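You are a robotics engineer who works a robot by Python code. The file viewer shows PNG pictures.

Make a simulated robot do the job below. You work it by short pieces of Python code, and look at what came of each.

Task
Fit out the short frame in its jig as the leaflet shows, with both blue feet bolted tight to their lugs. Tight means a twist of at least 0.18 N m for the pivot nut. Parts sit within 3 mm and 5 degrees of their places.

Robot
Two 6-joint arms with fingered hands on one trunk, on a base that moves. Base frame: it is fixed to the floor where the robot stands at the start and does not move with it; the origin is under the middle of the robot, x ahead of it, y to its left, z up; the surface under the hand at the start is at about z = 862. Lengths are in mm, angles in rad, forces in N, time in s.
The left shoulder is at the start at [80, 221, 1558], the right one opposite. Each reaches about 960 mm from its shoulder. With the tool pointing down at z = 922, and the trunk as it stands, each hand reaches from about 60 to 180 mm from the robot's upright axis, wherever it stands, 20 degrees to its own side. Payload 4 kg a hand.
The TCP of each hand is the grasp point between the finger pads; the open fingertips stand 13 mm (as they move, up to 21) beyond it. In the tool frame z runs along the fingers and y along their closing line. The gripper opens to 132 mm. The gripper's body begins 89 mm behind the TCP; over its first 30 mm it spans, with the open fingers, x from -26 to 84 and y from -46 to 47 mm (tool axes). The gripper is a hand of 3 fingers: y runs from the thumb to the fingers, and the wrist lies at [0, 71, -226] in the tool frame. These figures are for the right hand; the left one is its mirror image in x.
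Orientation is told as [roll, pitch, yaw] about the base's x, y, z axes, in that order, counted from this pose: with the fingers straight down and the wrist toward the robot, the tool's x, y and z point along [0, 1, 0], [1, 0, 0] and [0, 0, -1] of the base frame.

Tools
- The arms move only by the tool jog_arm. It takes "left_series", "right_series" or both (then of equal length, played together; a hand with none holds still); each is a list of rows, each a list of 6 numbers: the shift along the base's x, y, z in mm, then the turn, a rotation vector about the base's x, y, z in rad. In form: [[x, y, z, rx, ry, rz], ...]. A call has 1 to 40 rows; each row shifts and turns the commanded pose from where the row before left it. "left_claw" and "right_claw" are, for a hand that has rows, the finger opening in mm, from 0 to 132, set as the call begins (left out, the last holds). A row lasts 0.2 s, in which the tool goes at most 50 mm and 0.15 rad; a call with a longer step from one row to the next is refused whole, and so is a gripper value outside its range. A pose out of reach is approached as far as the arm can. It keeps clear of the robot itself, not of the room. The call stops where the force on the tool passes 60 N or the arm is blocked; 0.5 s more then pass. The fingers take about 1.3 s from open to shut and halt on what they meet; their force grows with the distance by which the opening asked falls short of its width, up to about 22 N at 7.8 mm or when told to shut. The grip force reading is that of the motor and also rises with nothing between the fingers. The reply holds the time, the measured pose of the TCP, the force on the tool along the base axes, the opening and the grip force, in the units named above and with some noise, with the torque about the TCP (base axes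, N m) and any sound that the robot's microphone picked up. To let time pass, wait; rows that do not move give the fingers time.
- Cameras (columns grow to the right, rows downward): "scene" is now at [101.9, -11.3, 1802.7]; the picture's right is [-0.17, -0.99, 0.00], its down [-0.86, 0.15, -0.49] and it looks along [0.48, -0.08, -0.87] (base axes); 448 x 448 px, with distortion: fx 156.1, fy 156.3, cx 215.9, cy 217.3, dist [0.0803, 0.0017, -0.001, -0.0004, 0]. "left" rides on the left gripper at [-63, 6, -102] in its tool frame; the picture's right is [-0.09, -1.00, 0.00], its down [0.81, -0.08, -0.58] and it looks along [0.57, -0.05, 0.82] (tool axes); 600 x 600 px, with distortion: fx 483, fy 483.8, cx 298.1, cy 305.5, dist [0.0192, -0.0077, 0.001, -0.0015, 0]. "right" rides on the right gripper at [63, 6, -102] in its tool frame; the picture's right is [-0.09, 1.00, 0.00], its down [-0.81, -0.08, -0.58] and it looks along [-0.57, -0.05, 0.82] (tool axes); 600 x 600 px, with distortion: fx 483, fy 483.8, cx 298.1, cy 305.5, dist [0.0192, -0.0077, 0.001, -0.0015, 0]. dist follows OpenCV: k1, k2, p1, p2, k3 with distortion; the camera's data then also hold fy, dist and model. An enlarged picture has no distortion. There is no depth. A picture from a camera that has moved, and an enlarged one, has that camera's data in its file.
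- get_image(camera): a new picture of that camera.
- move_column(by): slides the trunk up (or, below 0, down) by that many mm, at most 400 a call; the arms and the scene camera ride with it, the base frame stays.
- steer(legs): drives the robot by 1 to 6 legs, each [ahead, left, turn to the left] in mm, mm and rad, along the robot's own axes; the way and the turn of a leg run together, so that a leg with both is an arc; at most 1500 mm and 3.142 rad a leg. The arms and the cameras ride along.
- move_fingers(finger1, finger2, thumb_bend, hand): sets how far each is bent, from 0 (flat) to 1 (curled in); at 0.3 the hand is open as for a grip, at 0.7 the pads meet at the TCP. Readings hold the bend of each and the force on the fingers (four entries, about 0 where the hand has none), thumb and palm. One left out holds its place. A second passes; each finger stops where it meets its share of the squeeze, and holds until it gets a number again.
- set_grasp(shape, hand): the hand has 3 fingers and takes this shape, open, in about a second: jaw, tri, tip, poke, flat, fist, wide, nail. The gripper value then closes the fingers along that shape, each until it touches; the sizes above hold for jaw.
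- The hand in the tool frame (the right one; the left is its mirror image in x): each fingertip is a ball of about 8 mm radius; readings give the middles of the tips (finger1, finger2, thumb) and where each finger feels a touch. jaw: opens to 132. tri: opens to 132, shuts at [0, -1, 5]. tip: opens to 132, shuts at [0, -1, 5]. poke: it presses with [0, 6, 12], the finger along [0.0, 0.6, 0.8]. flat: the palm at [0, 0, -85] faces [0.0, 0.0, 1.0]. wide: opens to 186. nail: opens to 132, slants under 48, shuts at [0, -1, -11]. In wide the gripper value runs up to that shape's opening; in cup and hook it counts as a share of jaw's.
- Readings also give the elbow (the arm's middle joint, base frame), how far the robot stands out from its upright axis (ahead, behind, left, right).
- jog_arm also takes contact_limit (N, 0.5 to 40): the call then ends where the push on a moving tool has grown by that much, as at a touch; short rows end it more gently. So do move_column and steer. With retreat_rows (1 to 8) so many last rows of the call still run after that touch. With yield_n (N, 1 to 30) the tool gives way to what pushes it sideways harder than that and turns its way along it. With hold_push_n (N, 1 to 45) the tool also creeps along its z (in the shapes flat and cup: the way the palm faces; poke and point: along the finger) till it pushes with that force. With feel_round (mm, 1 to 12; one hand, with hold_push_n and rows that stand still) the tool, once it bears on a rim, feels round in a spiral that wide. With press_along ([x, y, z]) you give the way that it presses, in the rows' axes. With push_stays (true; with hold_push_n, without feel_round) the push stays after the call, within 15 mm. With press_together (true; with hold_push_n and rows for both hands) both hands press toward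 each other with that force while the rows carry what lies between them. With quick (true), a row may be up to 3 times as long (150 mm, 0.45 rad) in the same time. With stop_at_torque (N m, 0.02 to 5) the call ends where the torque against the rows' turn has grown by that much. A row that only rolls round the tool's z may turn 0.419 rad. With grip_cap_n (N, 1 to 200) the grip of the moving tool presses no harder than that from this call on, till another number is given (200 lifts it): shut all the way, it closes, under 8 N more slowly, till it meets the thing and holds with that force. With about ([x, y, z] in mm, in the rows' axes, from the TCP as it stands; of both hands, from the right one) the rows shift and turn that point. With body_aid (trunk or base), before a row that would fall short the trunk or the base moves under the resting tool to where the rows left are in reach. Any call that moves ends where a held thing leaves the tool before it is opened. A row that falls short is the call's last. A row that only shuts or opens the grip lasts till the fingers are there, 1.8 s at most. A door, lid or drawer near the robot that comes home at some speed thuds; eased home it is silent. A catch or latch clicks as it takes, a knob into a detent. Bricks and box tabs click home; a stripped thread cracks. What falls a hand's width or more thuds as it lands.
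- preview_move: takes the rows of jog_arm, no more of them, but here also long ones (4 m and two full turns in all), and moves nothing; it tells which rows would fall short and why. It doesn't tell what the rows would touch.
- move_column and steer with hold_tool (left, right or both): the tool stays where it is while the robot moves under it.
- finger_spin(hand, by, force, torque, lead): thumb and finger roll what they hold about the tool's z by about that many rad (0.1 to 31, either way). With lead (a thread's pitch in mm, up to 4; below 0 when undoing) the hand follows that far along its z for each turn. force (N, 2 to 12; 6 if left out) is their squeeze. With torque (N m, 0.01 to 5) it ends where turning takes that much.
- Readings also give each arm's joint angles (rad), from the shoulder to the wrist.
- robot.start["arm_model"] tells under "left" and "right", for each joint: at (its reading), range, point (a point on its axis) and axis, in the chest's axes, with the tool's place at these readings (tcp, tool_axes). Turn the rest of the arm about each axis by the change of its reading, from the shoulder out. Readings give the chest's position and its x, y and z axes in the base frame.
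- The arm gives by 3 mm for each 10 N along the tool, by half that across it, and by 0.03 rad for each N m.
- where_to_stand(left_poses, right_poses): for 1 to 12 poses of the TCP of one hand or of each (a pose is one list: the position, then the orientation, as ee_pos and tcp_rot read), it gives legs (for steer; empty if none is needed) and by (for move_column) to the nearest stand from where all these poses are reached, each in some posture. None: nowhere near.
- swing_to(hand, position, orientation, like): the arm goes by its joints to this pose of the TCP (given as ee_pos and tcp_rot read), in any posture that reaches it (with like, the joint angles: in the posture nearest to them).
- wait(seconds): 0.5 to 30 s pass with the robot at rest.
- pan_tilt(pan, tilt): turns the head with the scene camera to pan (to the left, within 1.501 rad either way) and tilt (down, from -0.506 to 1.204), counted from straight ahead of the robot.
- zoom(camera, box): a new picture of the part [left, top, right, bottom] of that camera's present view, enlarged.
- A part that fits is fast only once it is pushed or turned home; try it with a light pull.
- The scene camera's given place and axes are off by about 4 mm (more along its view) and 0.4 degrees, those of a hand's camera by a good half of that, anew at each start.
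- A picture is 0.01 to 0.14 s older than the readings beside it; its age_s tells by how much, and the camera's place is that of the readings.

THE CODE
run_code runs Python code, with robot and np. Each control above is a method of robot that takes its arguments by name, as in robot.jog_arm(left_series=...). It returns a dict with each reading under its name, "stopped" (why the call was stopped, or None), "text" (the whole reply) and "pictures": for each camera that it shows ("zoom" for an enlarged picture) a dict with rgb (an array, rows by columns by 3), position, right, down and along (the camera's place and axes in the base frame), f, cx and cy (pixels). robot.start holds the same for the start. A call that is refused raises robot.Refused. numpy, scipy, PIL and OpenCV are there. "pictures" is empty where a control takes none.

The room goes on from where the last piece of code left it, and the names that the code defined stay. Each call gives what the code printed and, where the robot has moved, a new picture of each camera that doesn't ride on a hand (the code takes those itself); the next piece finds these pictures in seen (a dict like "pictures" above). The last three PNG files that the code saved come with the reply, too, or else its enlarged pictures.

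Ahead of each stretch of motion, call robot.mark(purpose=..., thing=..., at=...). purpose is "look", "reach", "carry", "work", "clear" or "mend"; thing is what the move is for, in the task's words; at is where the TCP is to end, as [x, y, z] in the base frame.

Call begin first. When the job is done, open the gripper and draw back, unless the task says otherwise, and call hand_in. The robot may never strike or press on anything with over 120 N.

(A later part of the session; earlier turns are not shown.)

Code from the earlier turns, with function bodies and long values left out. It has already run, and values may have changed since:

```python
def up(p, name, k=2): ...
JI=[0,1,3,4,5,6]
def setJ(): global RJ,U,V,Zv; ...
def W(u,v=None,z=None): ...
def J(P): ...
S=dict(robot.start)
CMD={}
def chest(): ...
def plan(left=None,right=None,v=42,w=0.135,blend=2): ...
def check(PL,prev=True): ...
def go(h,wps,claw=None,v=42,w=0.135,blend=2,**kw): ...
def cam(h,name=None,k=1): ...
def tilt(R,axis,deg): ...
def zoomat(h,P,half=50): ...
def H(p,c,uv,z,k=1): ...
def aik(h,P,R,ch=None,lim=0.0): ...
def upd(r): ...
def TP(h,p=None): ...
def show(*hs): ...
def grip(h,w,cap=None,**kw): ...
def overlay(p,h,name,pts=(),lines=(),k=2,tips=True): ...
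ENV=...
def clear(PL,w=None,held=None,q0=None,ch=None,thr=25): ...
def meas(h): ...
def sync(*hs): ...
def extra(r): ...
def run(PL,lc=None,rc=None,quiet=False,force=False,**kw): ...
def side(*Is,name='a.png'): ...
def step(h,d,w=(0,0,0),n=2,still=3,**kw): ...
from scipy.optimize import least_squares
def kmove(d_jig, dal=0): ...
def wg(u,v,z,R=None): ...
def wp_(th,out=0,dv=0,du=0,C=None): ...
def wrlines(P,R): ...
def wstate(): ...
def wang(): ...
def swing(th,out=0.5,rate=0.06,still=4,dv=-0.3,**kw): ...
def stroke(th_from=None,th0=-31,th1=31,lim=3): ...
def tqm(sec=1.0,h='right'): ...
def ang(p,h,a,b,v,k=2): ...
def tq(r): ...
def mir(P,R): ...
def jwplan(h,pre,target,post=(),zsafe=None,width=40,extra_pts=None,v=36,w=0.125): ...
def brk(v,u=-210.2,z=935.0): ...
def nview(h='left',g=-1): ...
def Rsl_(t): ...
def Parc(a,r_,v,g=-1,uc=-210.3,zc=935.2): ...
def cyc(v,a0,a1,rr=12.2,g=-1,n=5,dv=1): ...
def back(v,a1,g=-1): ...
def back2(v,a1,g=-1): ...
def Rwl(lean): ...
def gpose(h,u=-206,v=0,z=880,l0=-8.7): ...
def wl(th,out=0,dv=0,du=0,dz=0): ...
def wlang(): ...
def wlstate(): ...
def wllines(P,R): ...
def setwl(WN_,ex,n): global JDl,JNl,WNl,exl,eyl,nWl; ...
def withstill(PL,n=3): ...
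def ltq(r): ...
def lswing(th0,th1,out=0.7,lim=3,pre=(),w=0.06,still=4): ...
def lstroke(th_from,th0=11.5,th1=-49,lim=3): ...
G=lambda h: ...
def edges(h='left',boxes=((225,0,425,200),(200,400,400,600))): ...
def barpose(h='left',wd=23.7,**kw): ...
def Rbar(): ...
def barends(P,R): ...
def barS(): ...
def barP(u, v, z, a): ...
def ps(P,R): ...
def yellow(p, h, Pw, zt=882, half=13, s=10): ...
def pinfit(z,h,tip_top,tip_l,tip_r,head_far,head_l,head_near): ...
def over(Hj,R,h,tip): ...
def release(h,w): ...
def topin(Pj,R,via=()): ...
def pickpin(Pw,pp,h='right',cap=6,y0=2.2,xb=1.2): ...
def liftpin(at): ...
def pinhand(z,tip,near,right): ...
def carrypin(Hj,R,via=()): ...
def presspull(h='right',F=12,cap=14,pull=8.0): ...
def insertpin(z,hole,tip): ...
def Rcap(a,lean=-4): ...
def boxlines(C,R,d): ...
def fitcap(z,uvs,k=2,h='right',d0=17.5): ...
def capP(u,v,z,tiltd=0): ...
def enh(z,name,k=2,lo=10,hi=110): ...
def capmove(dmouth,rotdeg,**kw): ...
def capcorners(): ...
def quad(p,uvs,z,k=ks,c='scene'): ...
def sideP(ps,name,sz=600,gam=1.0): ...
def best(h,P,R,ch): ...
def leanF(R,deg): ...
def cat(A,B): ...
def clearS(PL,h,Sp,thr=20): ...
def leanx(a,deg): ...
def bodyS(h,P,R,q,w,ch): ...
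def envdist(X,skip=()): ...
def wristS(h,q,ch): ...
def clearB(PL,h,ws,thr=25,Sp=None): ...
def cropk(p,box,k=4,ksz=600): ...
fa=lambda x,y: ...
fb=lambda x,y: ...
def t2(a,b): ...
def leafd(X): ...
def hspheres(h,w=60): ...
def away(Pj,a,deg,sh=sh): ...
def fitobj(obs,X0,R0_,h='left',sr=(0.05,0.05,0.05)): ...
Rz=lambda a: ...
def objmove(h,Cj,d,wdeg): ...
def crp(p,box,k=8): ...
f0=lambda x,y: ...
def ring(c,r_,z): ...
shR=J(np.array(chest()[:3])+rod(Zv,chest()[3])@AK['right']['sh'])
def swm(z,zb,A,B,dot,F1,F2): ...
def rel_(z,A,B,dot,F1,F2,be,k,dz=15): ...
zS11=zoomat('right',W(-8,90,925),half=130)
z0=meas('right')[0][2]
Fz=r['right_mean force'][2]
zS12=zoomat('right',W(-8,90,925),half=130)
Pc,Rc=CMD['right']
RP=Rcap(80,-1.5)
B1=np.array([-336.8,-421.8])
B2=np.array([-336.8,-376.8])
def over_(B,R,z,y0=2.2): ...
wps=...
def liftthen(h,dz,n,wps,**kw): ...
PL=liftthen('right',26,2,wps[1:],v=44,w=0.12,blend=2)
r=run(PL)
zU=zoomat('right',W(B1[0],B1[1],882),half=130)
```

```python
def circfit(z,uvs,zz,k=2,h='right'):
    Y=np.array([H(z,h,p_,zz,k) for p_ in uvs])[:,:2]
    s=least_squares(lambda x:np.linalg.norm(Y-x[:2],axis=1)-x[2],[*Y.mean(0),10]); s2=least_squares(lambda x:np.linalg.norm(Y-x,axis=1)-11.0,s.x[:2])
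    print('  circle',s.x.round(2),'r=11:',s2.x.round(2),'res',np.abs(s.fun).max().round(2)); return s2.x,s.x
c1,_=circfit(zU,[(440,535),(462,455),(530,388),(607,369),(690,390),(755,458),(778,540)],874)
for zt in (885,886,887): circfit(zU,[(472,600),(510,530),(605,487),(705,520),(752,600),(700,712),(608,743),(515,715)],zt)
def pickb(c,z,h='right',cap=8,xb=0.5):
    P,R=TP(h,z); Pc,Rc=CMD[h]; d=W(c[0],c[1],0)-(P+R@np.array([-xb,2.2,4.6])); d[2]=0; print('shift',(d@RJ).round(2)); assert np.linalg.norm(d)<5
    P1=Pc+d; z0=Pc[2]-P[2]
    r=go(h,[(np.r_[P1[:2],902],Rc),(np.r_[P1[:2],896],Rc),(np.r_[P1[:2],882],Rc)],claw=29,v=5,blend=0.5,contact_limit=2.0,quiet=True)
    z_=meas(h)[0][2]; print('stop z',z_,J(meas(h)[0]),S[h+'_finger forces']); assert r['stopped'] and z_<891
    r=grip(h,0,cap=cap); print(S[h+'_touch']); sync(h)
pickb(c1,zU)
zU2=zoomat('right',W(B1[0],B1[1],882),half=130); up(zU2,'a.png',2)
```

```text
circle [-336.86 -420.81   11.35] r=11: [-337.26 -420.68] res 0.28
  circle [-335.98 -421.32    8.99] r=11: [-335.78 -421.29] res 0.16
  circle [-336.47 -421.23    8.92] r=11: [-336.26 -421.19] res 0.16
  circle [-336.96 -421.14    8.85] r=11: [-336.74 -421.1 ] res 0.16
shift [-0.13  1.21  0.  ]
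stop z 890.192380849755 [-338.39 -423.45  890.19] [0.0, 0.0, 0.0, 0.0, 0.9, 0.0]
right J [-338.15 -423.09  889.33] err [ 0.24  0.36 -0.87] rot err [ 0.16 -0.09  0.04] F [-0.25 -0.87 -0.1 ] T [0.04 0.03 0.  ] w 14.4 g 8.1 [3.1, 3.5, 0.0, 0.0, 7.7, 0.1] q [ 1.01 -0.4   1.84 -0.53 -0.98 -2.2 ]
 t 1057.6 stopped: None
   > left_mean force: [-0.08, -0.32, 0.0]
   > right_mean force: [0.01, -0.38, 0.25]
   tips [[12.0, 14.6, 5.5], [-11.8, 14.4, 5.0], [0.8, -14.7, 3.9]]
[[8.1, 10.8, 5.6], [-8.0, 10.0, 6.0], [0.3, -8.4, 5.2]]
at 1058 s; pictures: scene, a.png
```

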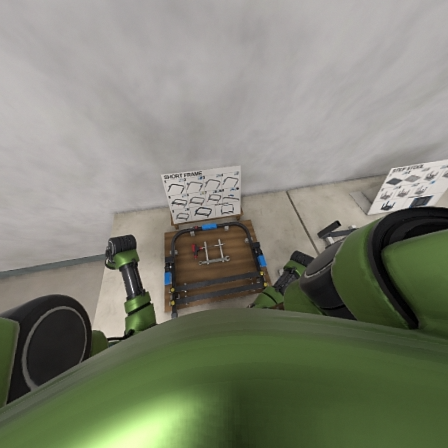

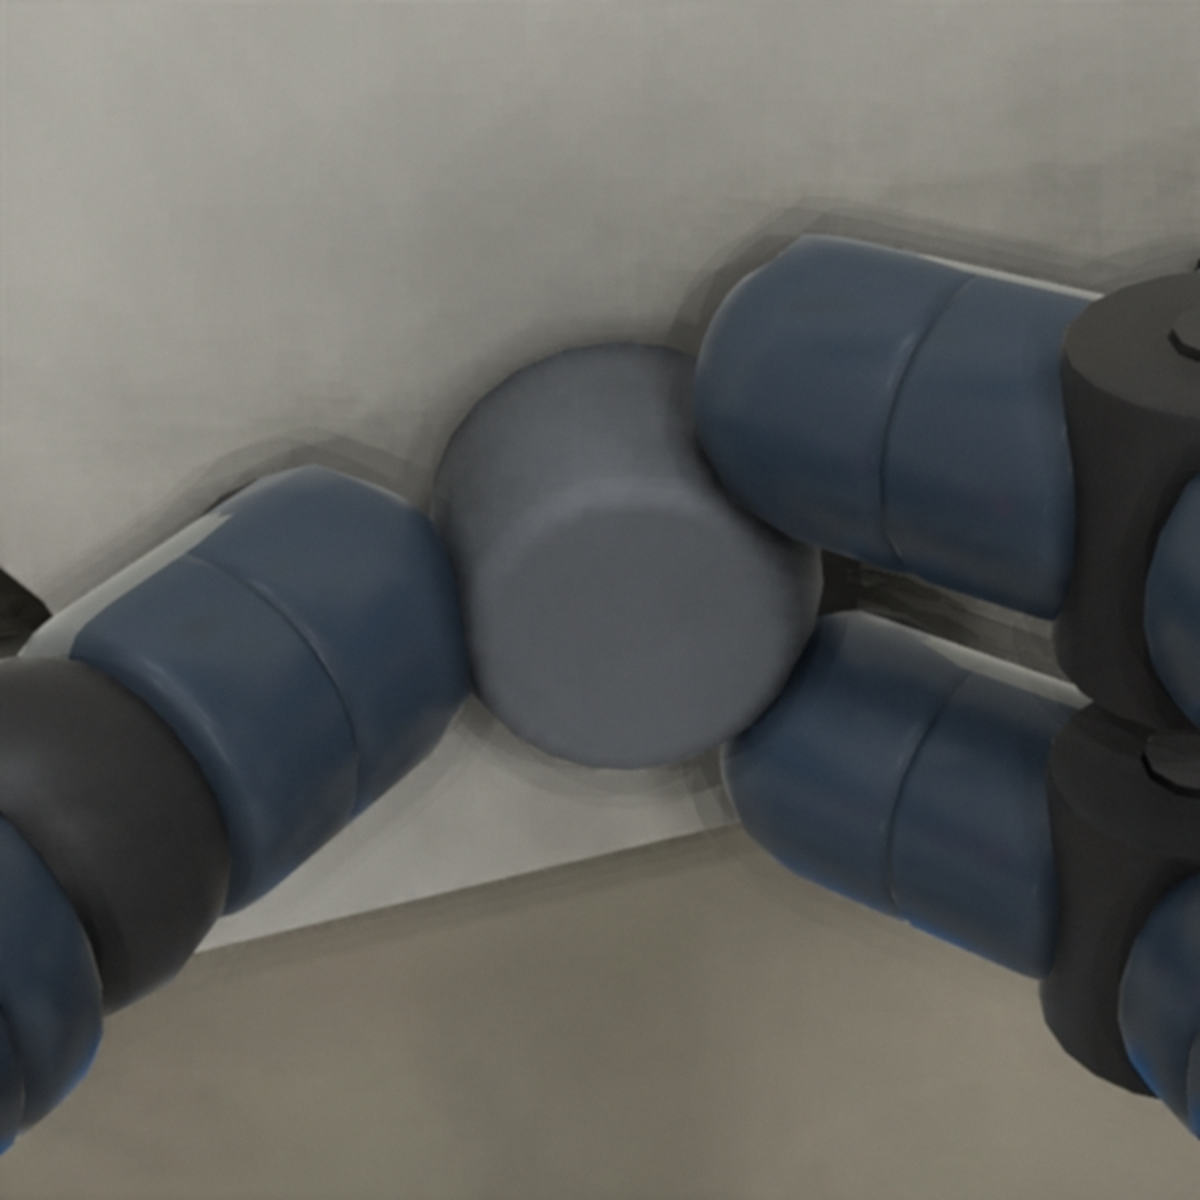

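```python
RH_=Rcap(135,-1.5); HL=np.array([-1.2,134.0]); HR=np.array([-1.0,-135.8])
Pc,Rc=CMD['right']
wps=[(W(-275,-440,950),Rc),away((-150,-410,990),92,6,shR),away((-60,-220,1005),108,10,shR),away((-30,10,995),125,6,shR),(over_(HL+[-3,-8],RH_,980),RH_),(over_(HL,RH_,972),RH_)]
PL=liftthen('right',24,3,wps,v=44,w=0.12,blend=2); check(PL); clearB(PL,'right',15,thr=35,Sp=np.array([[0,2,14,13.]])); clear(PL)
q=[q for q in aik('right',over_(HL,RH_,936),RH_) if q[5]<0][0]; print(q[JI],{n:round(float(x),1) for n,x in envdist(bodyS('right',over_(HL,RH_,936),RH_,q,23,chest())).items() if x<30})
```

```text
right 23 rows; end q [-0.71  0.43  1.15 -0.67 -1.53 -1.63] min margin 0.40@18 max err 0.000 dq 0.16
every row is in reach
right fingertips at the last pose, as now bent (base frame): [[843.0, 8.0, 967.0], [857.0, 28.0, 967.0], [875.0, 1.0, 968.0]]
right near: {'table': (12, 0), 'bow': (23, 23), 'tray': (-13, 0), 'shelf': (32, 23), 'leaflet': (28, 23), 'switch': (19, 21)}
right near: {'tray': (-9, 0)}
arm-arm min 103 at row 23 of 23
[-0.71  0.44  1.01 -0.68 -1.44 -1.56] {'bow': 0.8, 'cornL': 17.6, 'shelf': 10.5, 'leaflet': 8.4, 'switch': 6.7}
at 1058 s; pictures: scene
```

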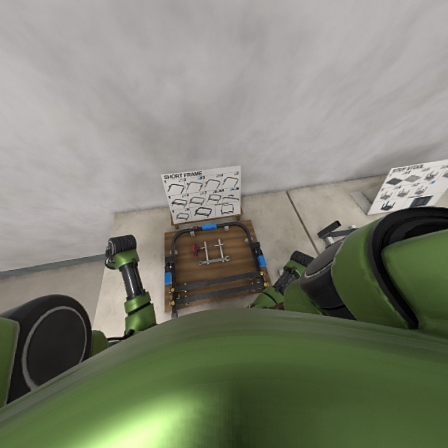

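```python
robot.mark(purpose='carry',thing='first grey bumper to the left hole of the bow',at=[float(x) for x in over_(HL,RH_,936)])
r=run(PL,grip_cap_n=9); print(S['right_touch'])
zV=zoomat('right',W(HL[0],HL[1],940),half=110); enh(zV,'a.png',k=2,lo=0,hi=170)
```

```text
right J [ -0.36 130.11 971.71] err [-0.61 -1.03  0.05] rot err [-0.01 -0.01  0.01] F [ 0.16  0.89 -0.4 ] T [ 0.01 -0.   -0.01] w 0.0 g 5.2 [0.1, 0.0, 0.0, 0.0, 0.1, 0.0] q [-0.72  0.42  1.17 -0.67 -1.55 -1.64]
 t 1063.0 stopped: stopped in row 23 (right hand): the held thing left the tool; the commanded pose is now the measured one
   > stopped in row 23 (right hand): the held thing left the tool; the commanded pose is now the measured one
[[8.1, 10.8, 5.6], [-8.0, 10.0, 6.0], [0.3, -8.4, 5.2]]
at 1063 s; pictures: scene, a.png
```

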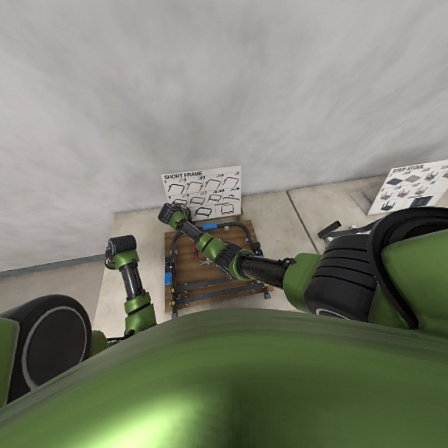

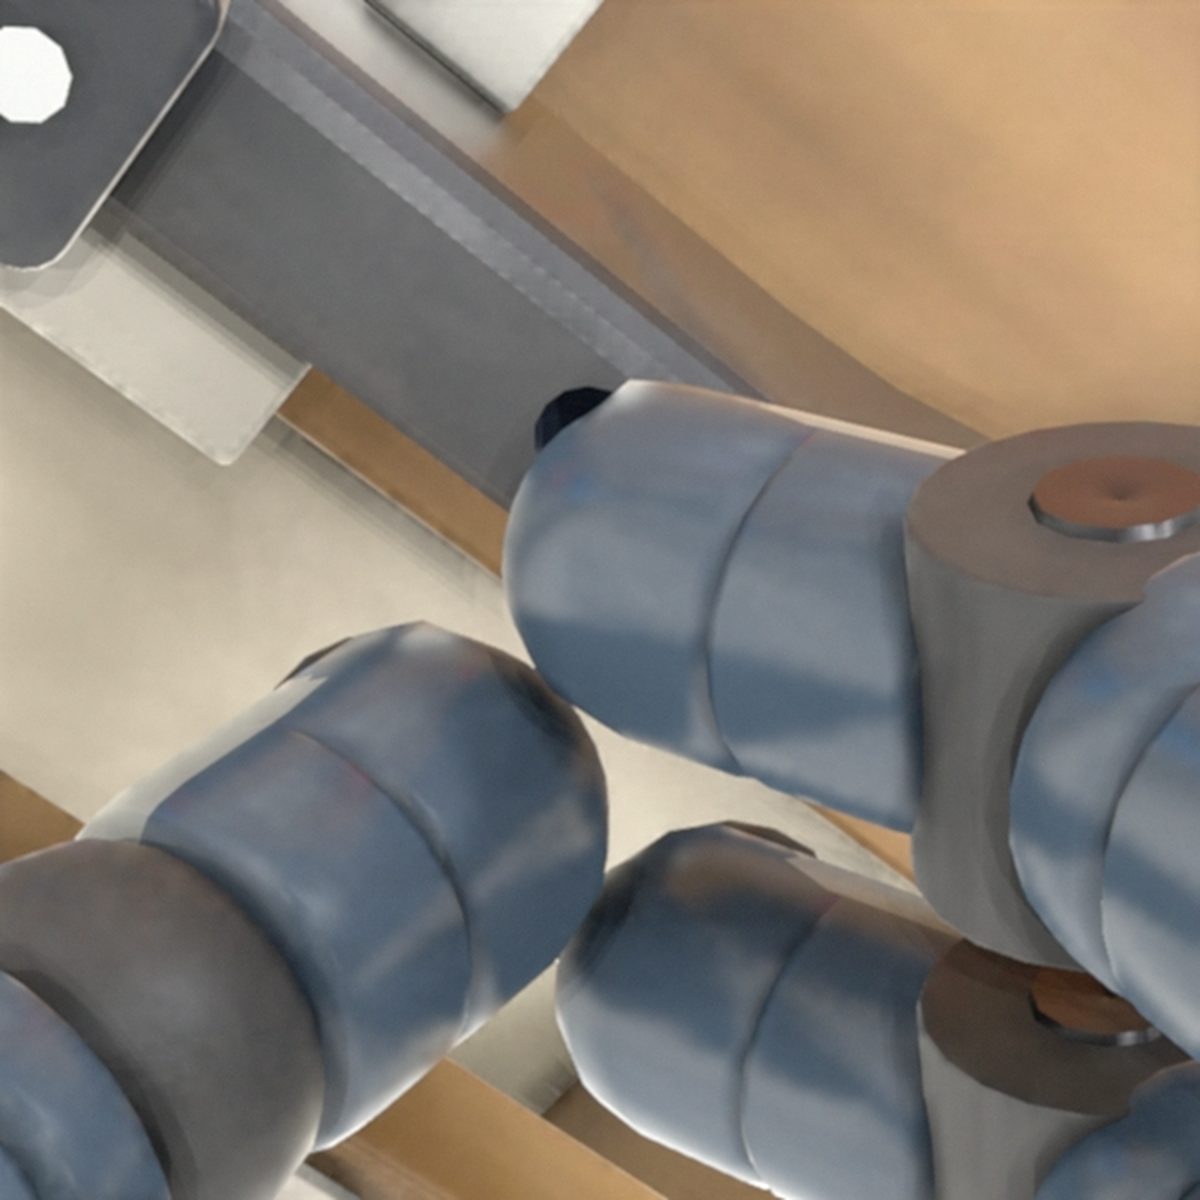

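```python
print(r['text'][-900:])
side(cam('right'),cam('left'),name='a.png')
z1=zoomat('scene',W(-60,130,880),half=45); up(z1,'b.png',2)
z2=zoomat('scene',W(-200,-100,880),half=75); up(z2,'c.png',2)
```

```text
971.6]
right_tcp_rot: [0.012, -0.025, 2.532]
right_contact_force: [0.0, 0.9, -0.4]
right_torque: [0.01, 0.0, -0.01]
right_width: 0.0
right_finger_force: 5.2
right_shape: jaw
right_bend: [0.7, 0.7, 0.7]
right_finger forces: [0.1, 0.0, 0.0, 0.0, 0.1, 0.0]
right_fingertips: [[11.9, 6.9, 4.1], [-12.2, 7.4, 5.3], [-0.8, -7.2, 3.6]]
right_joint angles: [-0.717, 0.419, 0.0, 1.171, -0.672, -1.552, -1.642]
right_elbow: [592.2, -222.5, 1230.8]
right joints allow a turn about the tool's z of: [1.222, -1.222]
trunk travel left (down, up): [-812.0, 28.0]
robot x, y, heading: [355.8, -164.0, 0.178]
stands out: [574.0, 290.0, 434.0, 321.0]
chest position: [360.0, -162.2, 1559.8]
chest axes: [[0.9847, 0.1744, -0.0017], [-0.1744, 0.9847, -0.0009], [0.0015, 0.0012, 1.0]]
head pan, tilt: [-0.171, 1.061]
stopped in row 23 (right hand): the held thing left the tool; the commanded pose is now the measured one
at 1064 s; pictures: a.png, b.png, c.png
```

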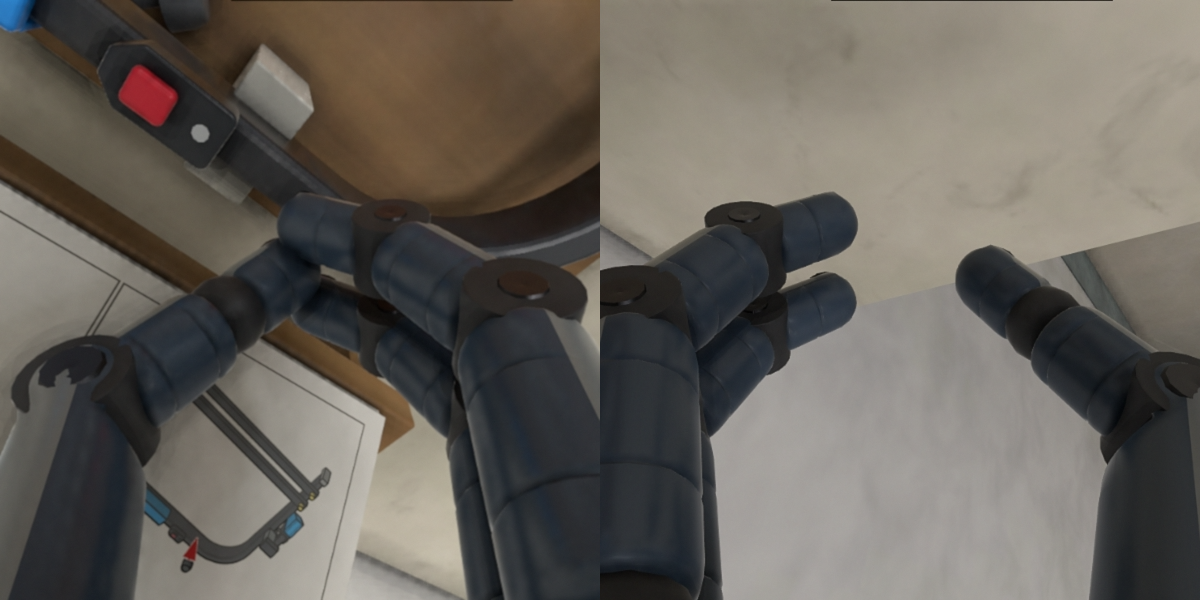

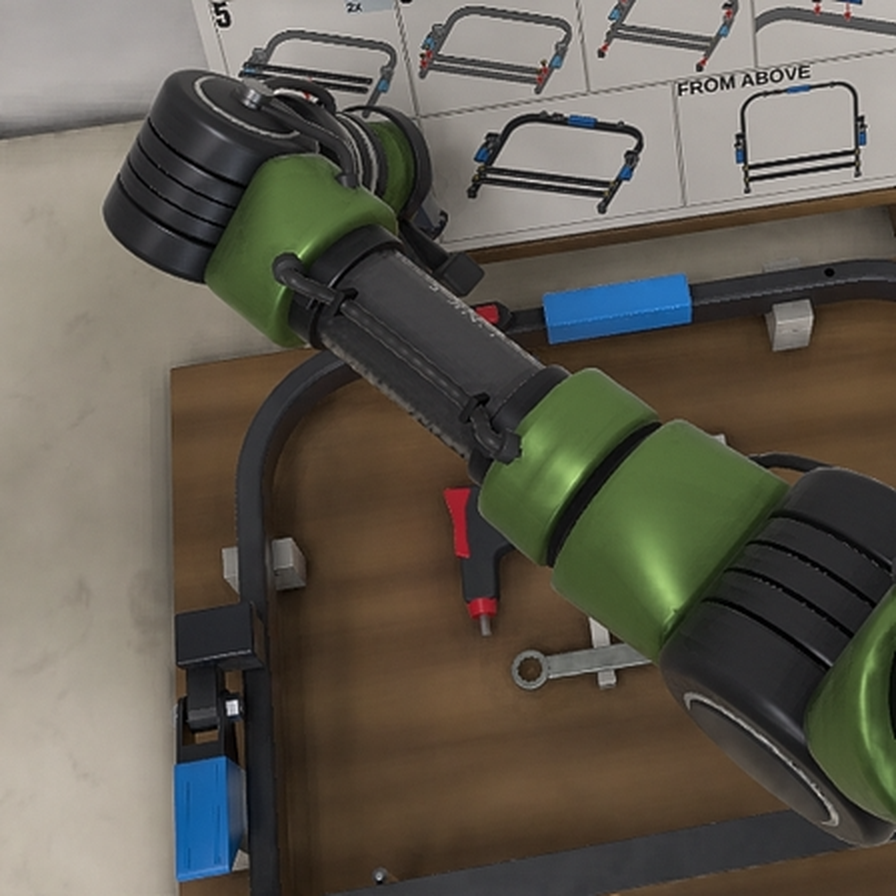

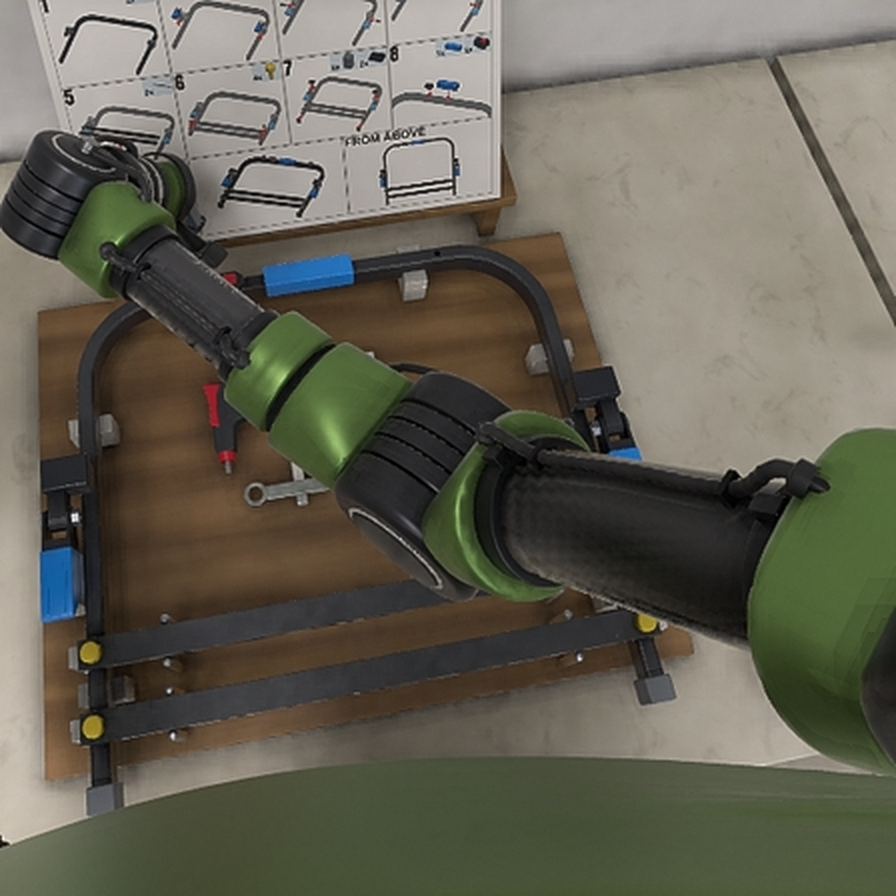

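```python
zd=robot.zoom(camera='right',box=[100,0,260,160])['pictures']['zoom']; enh(zd,'a.png',k=2,lo=0,hi=140)
pr=cam('right'); print(H(pr,'right',(185,12),872))
```

```text
[-14.68  69.9  872.  ]
at 1064 s; pictures: a.png
```

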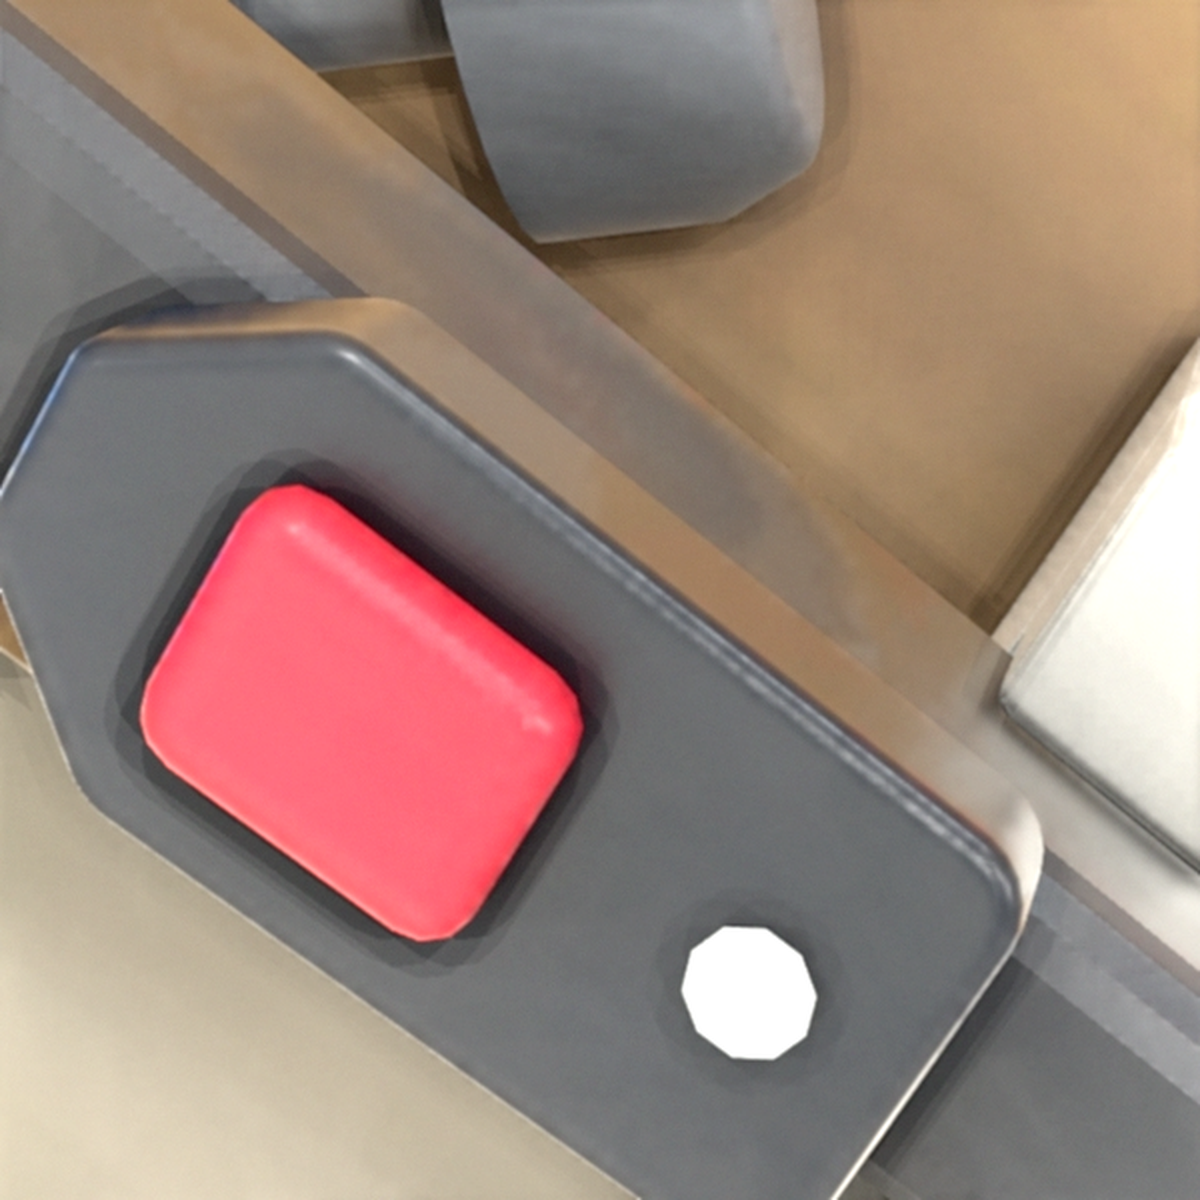

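```python
pts=dict(base=(538,243),knee=(725,221),chamf=(810,165),top=(822,110),top2=(815,0),baseup=(442,0),peg1=(318,70),peg2=(452,55))
X={k:H(zd,'right',p_,873.4,2) for k,p_ in pts.items()}
for k in X: print(k,X[k][:2])
ax=X['peg2']-X['peg1']; ax/=np.linalg.norm(ax); rd=np.cross(ax,[0,0,1.]); print('axis dir',np.degrees(np.arctan2(ax[1],ax[0])))
for k in X: d=X[k]-X['peg2']; print(k,'along %.1f radial %.1f'%(d@ax,d@rd))
print(J(zd['position']))
```

```text
base [-6.51 69.68]
knee [-12.96  76.04]
chamf [-17.47  77.86]
top [-19.7   77.04]
top2 [-23.16  74.33]
baseup [-12.18  61.1 ]
peg1 [-6.1 58.1]
peg2 [-10.58  62.58]
axis dir 135.06771385273333
base along 2.1 radial 7.9
knee along 11.2 radial 7.8
chamf along 15.7 radial 6.0
top along 16.7 radial 3.8
top2 along 17.2 radial -0.6
baseup along 0.1 radial -2.2
peg1 along -6.3 radial 0.0
peg2 along 0.0 radial 0.0
[ -46.94   88.61 1074.8 ]
at 1064 s; pictures: none, as the robot has not moved
```

```python
sync('right'); Pc,Rc=CMD['right']; RP=Rcap(80,-0.5)
wps=[away((-30,10,995),125,6,shR),away((-60,-220,1005),108,10,shR),away((-150,-400,995),92,6,shR),(W(-285,-410,950),RP),(over_(B2+[0,0.8],RP,910),RP)]
PL=plan(right=wps,v=44,w=0.12,blend=2); check(PL); clearB(PL,'right',30,thr=35)
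print(robot.preview_move(right_series=PL['right'][0]+[[0,0,-24,0,0,0]])['text'][:100])
```

```text
right 20 rows; end q [ 0.87 -0.51  1.96 -0.6  -1.06 -2.07] min margin 0.40@3 max err 0.000 dq 0.17
right hand would fall short: row 19, 20 (row 19: the arm would meet the robot's body; short by 28.0 mm and 0.0 rad; no clear posture reaches the last pose from here; it does with the base 100.0 mm ahead and 0.0 to the left; it does with the tool turned by [0.0, 0.262, 0.0] rad about the base axes; with body_aid the robot looks for a place from which the rows are in reach)
right fingertips at the last pose, as now bent (base frame): [[606.0, -549.0, 908.0], [630.0, -549.0, 908.0], [618.0, -556.0, 909.0]]
right near: {'tray': (8, 20), 'shelf': (28, 0), 'leaflet': (24, 0), 'switch': (23, 1)}
right hand would fall short: row 19, 20 (row 19: the arm would meet the robot's body; short by 28.0
at 1064 s; pictures: scene
```

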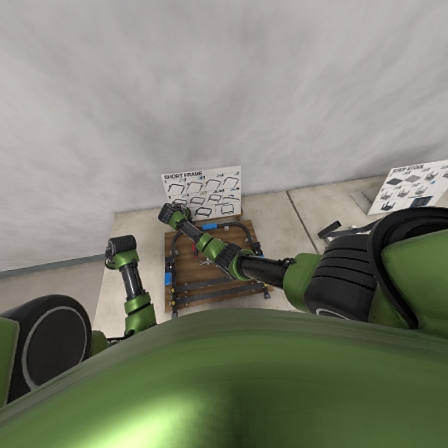

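```python
RP=Rcap(30,-0.5)
wps=[away((-30,10,995),120,8,shR),away((-60,-220,1005),90,12,shR),away((-150,-380,990),55,10,shR),(W(-280,-395,945),tilt(RP,V,-4)),(over_(B2+[0,0.8],RP,910),RP)]
PL=plan(right=wps,v=44,w=0.13,blend=2); check(PL); clearB(PL,'right',30,thr=35)
print(robot.preview_move(right_series=PL['right'][0]+[[0,0,-24,0,0,0]])['text'][:100])
```

```text
right 21 rows; end q [ 0.81 -0.36  1.87 -0.67 -1.67 -1.34] min margin 0.23@16 max err 0.000 dq 0.16
every row is in reach
right fingertips at the last pose, as now bent (base frame): [[612.0, -541.0, 908.0], [627.0, -559.0, 908.0], [614.0, -554.0, 909.0]]
right near: {'tray': (8, 21), 'shelf': (28, 0), 'leaflet': (24, 0), 'switch': (23, 1)}
every row is in reach
right fingertips at the last pose, as now bent (base frame): [[612.0, -541.0,
at 1064 s; pictures: scene
```

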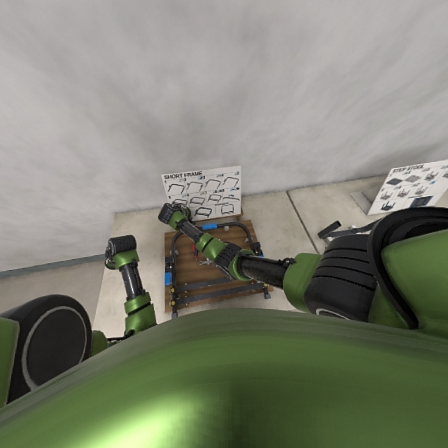

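```python
robot.mark(purpose='reach',thing='second grey bumper',at=[float(x) for x in over_(B2,RP,888)])
r=run(PL,rc=30)
zU=zoomat('right',W(B2[0],B2[1],882),half=130); overlay(zU,'right','a.png',k=2)
HF=zoomat('scene',W(-15,68,875),half=19); up(HF,'b.png',3)
HF2=zoomat('scene',W(-90,60,875),half=45); up(HF2,'c.png',2)
```

```text
right J [-339.3  -379.53  911.38] err [-0.56 -2.41  1.38] rot err [-0.2  -0.1  -0.35] F [-0.44  0.38  0.1 ] T [-0.04 -0.04 -0.03] w 31.1 g 0.1 [0.0, 0.0, 0.0, 0.0, 0.0, 0.0] q [ 0.81 -0.37  1.88 -0.67 -1.68 -1.35]
 t 1068.4 stopped: None
at 1068 s; pictures: scene, a.png, b.png, c.png
```

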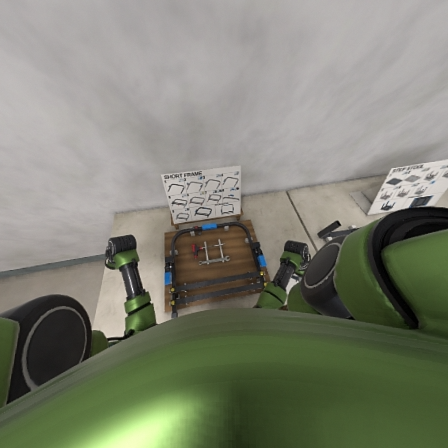

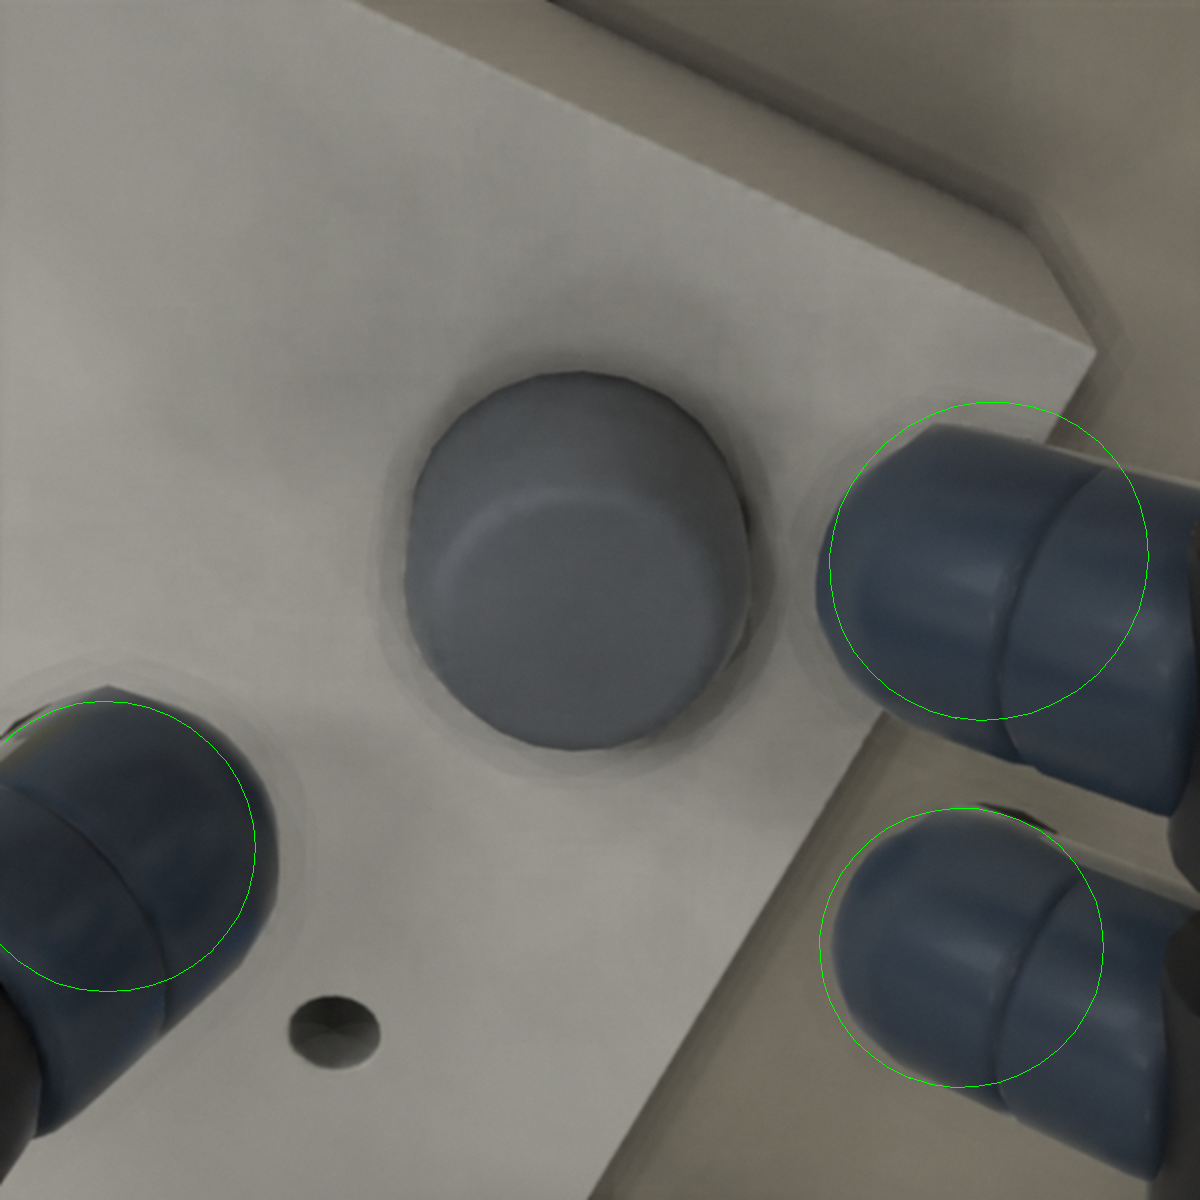

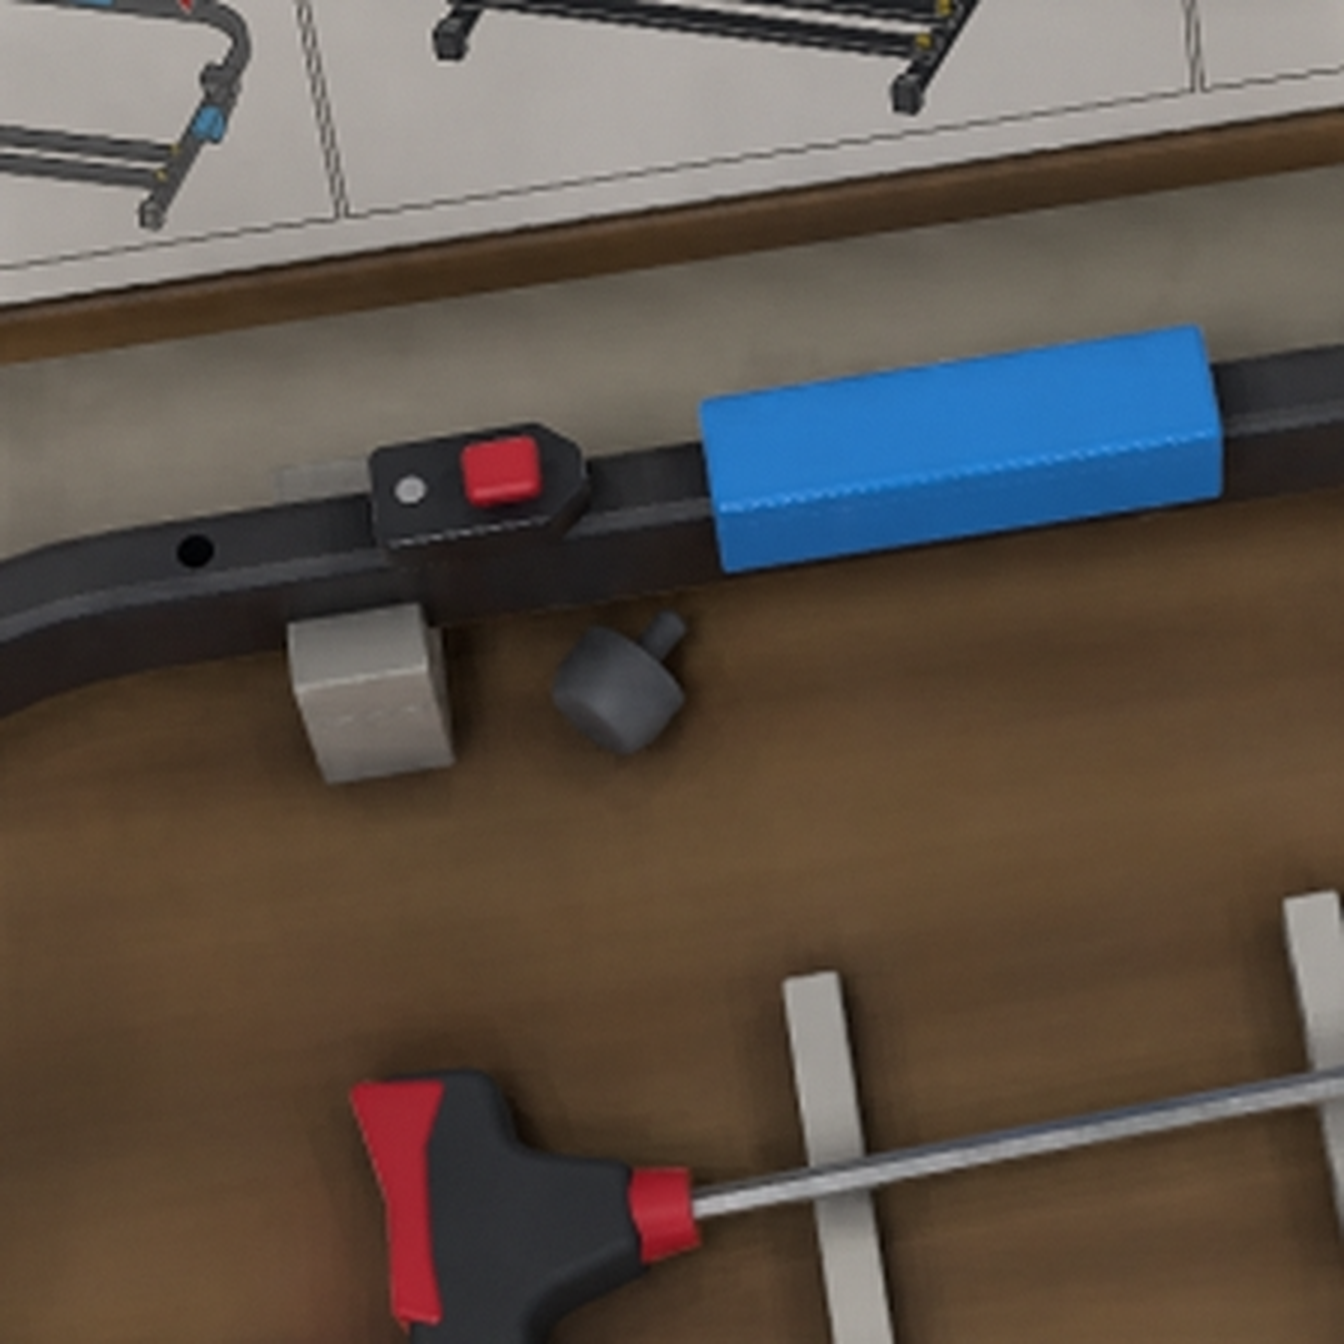

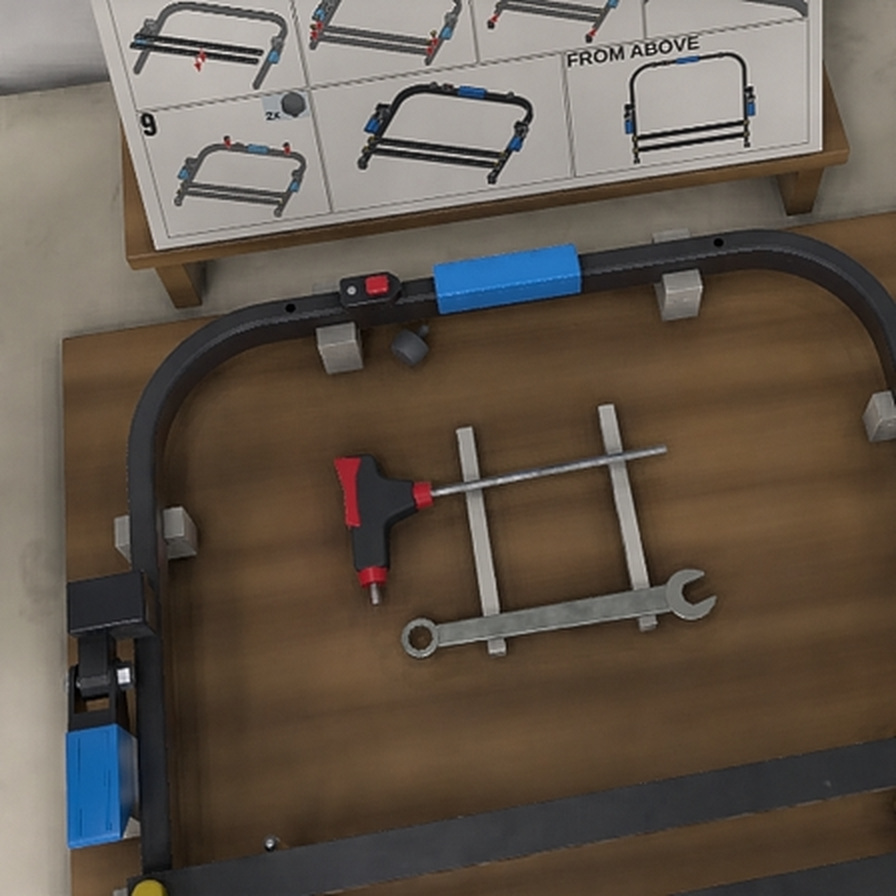

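```python
c2,c2f=circfit(zU,[(412,510),(432,447),(500,390),(582,371),(660,392),(722,452),(743,510)],874)
h='right'; P,R=TP(h,zU); Pc,Rc=CMD[h]; d=W(c2[0],c2[1],0)-(P+R@np.array([-0.7,2.2,4.6])); d[2]=0; d=d+0.4*np.r_[(P-Pc)[:2],0]; print('shift',(d@RJ).round(2))
P1=Pc+d
r=go(h,[(np.r_[P1[:2],902],Rc),(np.r_[P1[:2],896],Rc),(np.r_[P1[:2],882],Rc)],claw=26,v=5,blend=0.5,contact_limit=3.0,quiet=True)
z_=meas(h)[0][2]; print('stop',J(meas(h)[0]),S[h+'_finger forces'],S[h+'_touch']); assert r['stopped'] and z_<891
zU2=zoomat('right',W(B2[0],B2[1],882),half=130); up(zU2,'a.png',2); print(S['right_fingertips'])
```

```text
circle [-338.03 -377.24   11.01] r=11: [-338.04 -377.23] res 0.11
shift [-1.23  1.53  0.  ]
stop [-340.38 -375.78  889.57] [0.0, 0.0, 0.1, 0.1, 1.3, 0.1] [None, None, [0.5, -23.9, 15.0]]
[[12.4, 20.9, 4.8], [-12.1, 20.0, 4.9], [0.0, -21.9, 4.2]]
at 1070 s; pictures: scene, a.png
```

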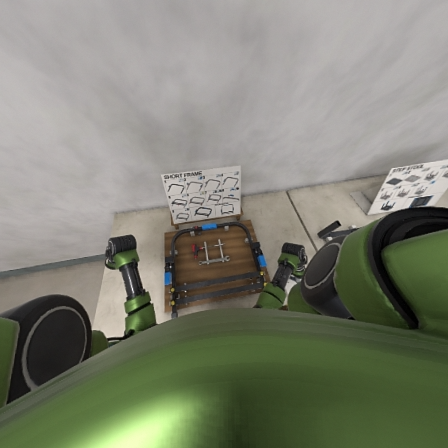

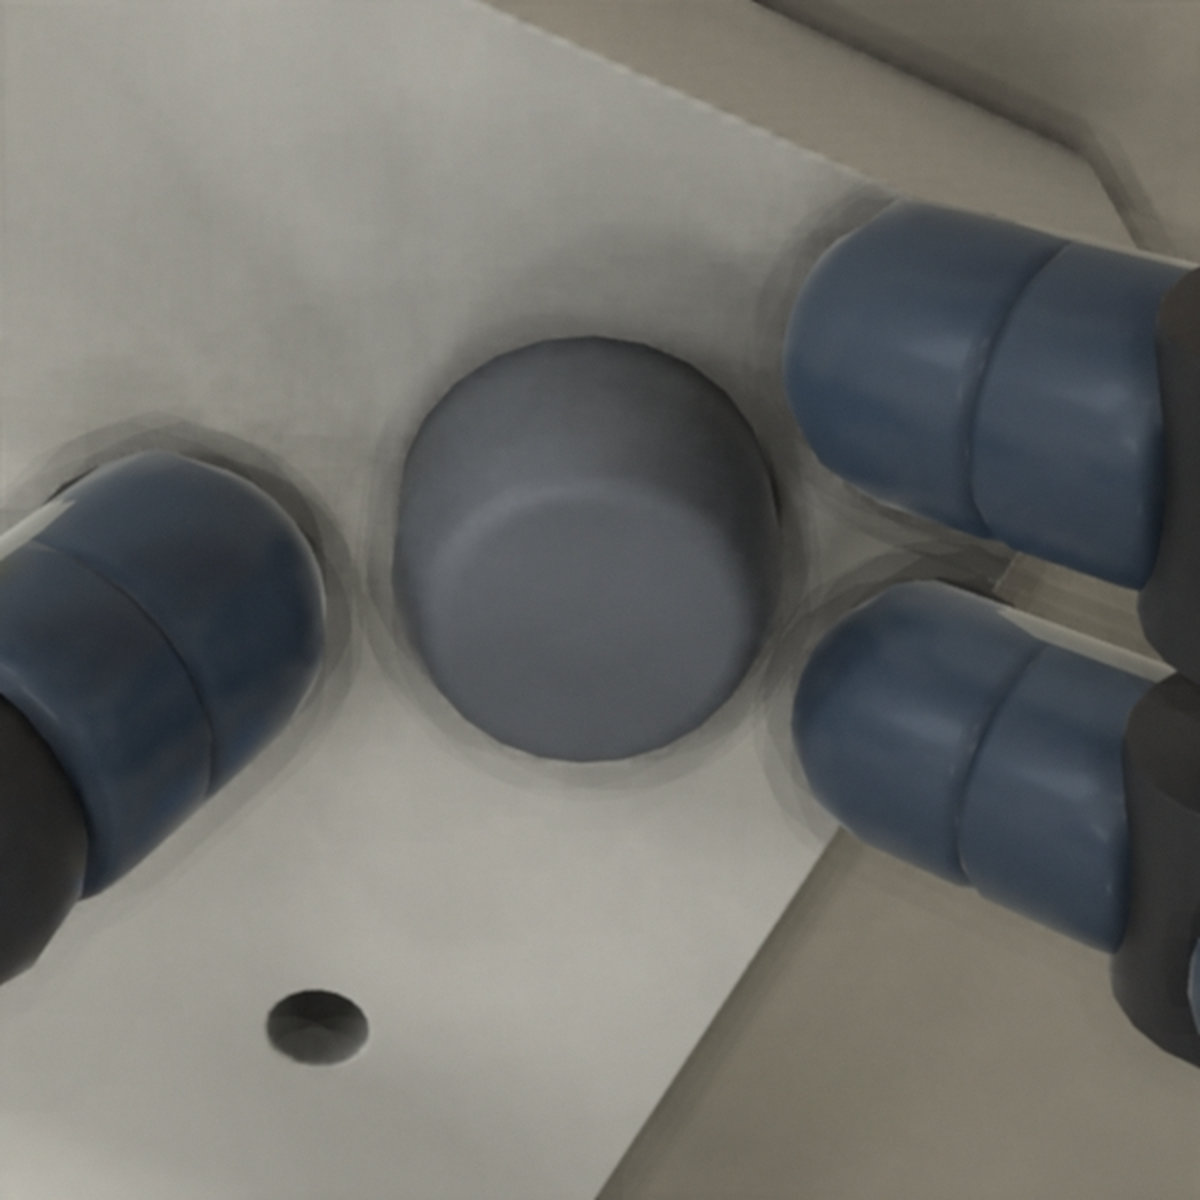

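```python
Pc,Rc=CMD['right']; wv=(Rc[:,0]*2.0)@RJ
r=step('right',[0,0,-0.7],w=wv,n=1,still=2,hold_push_n=3.5); print(S['right_touch'],meas('right')[0][2])
r=grip('right',0,cap=5,hold_push_n=3.5); print(S['right_touch']); sync('right')
def fixz(h='right',box=(190,150,410,370)): return robot.zoom(camera=h,box=list(box))['pictures']['zoom']
g0=fixz()
robot.mark(purpose='carry',thing='second grey bumper to the left hole of the bow',at=[float(x) for x in over_(HL,RH_,936)])
Pc,Rc=CMD['right']
r=go('right',[(Pc+np.array([0,0,9.]),Rc)],v=5,blend=0.05); print(S['right_touch'],S['right_fingertips']); g1=fixz()
side(g0,g1,name='a.png')
```

```text
left meanF [ 0.38 -0.4  -0.3 ] fingers [0.0, 0.0, 0.0, 0.0, 0.0, 0.0] T [-0.    0.04 -0.01]
right meanF [-0.2   0.24  3.61] fingers [2.2, 2.5, 0.0, 0.0, 0.0, 0.1] T [ 0.04 -0.07  0.02]
  t 1071.2 None
[[10.9, 20.2, 13.7], [-11.1, 19.2, 14.0], None] 889.6662073944121
right J [-339.65 -375.59  890.05] err [-0.15  0.22  0.39] rot err [ 0.    0.06 -0.01] F [-0.85 -0.76  1.4 ] T [-0.01 -0.02  0.  ] w 15.8 g 5.5 [2.0, 3.9, 0.0, 0.0, 4.5, 0.0] q [ 0.78 -0.35  1.8  -0.69 -1.66 -1.28]
 t 1072.5 stopped: None
   tips [[12.4, 14.4, 4.4], [-11.9, 16.4, 5.2], [0.2, -14.2, 4.0]]
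[[7.3, 9.7, 5.9], [-9.3, 11.9, 8.2], [-0.3, -9.3, 5.6]]
right J [-340.3  -374.65  897.48] err [-0.72  1.27 -0.75] rot err [ 0.17 -0.01  0.01] F [ 0.42 -0.48  0.  ] T [-0.02 -0.01  0.01] w 15.2 g 4.7 [1.7, 2.4, 0.1, 0.1, 4.4, 0.0] q [ 0.78 -0.36  1.83 -0.69 -1.67 -1.29]
 t 1073.3 stopped: None
[[7.4, 9.8, 4.8], [-7.8, 10.4, 4.8], [-0.1, -9.2, 4.9]] [[12.4, 14.4, 4.4], [-11.9, 16.4, 5.2], [0.2, -14.2, 4.0]]
at 1073 s; pictures: scene, a.png
```

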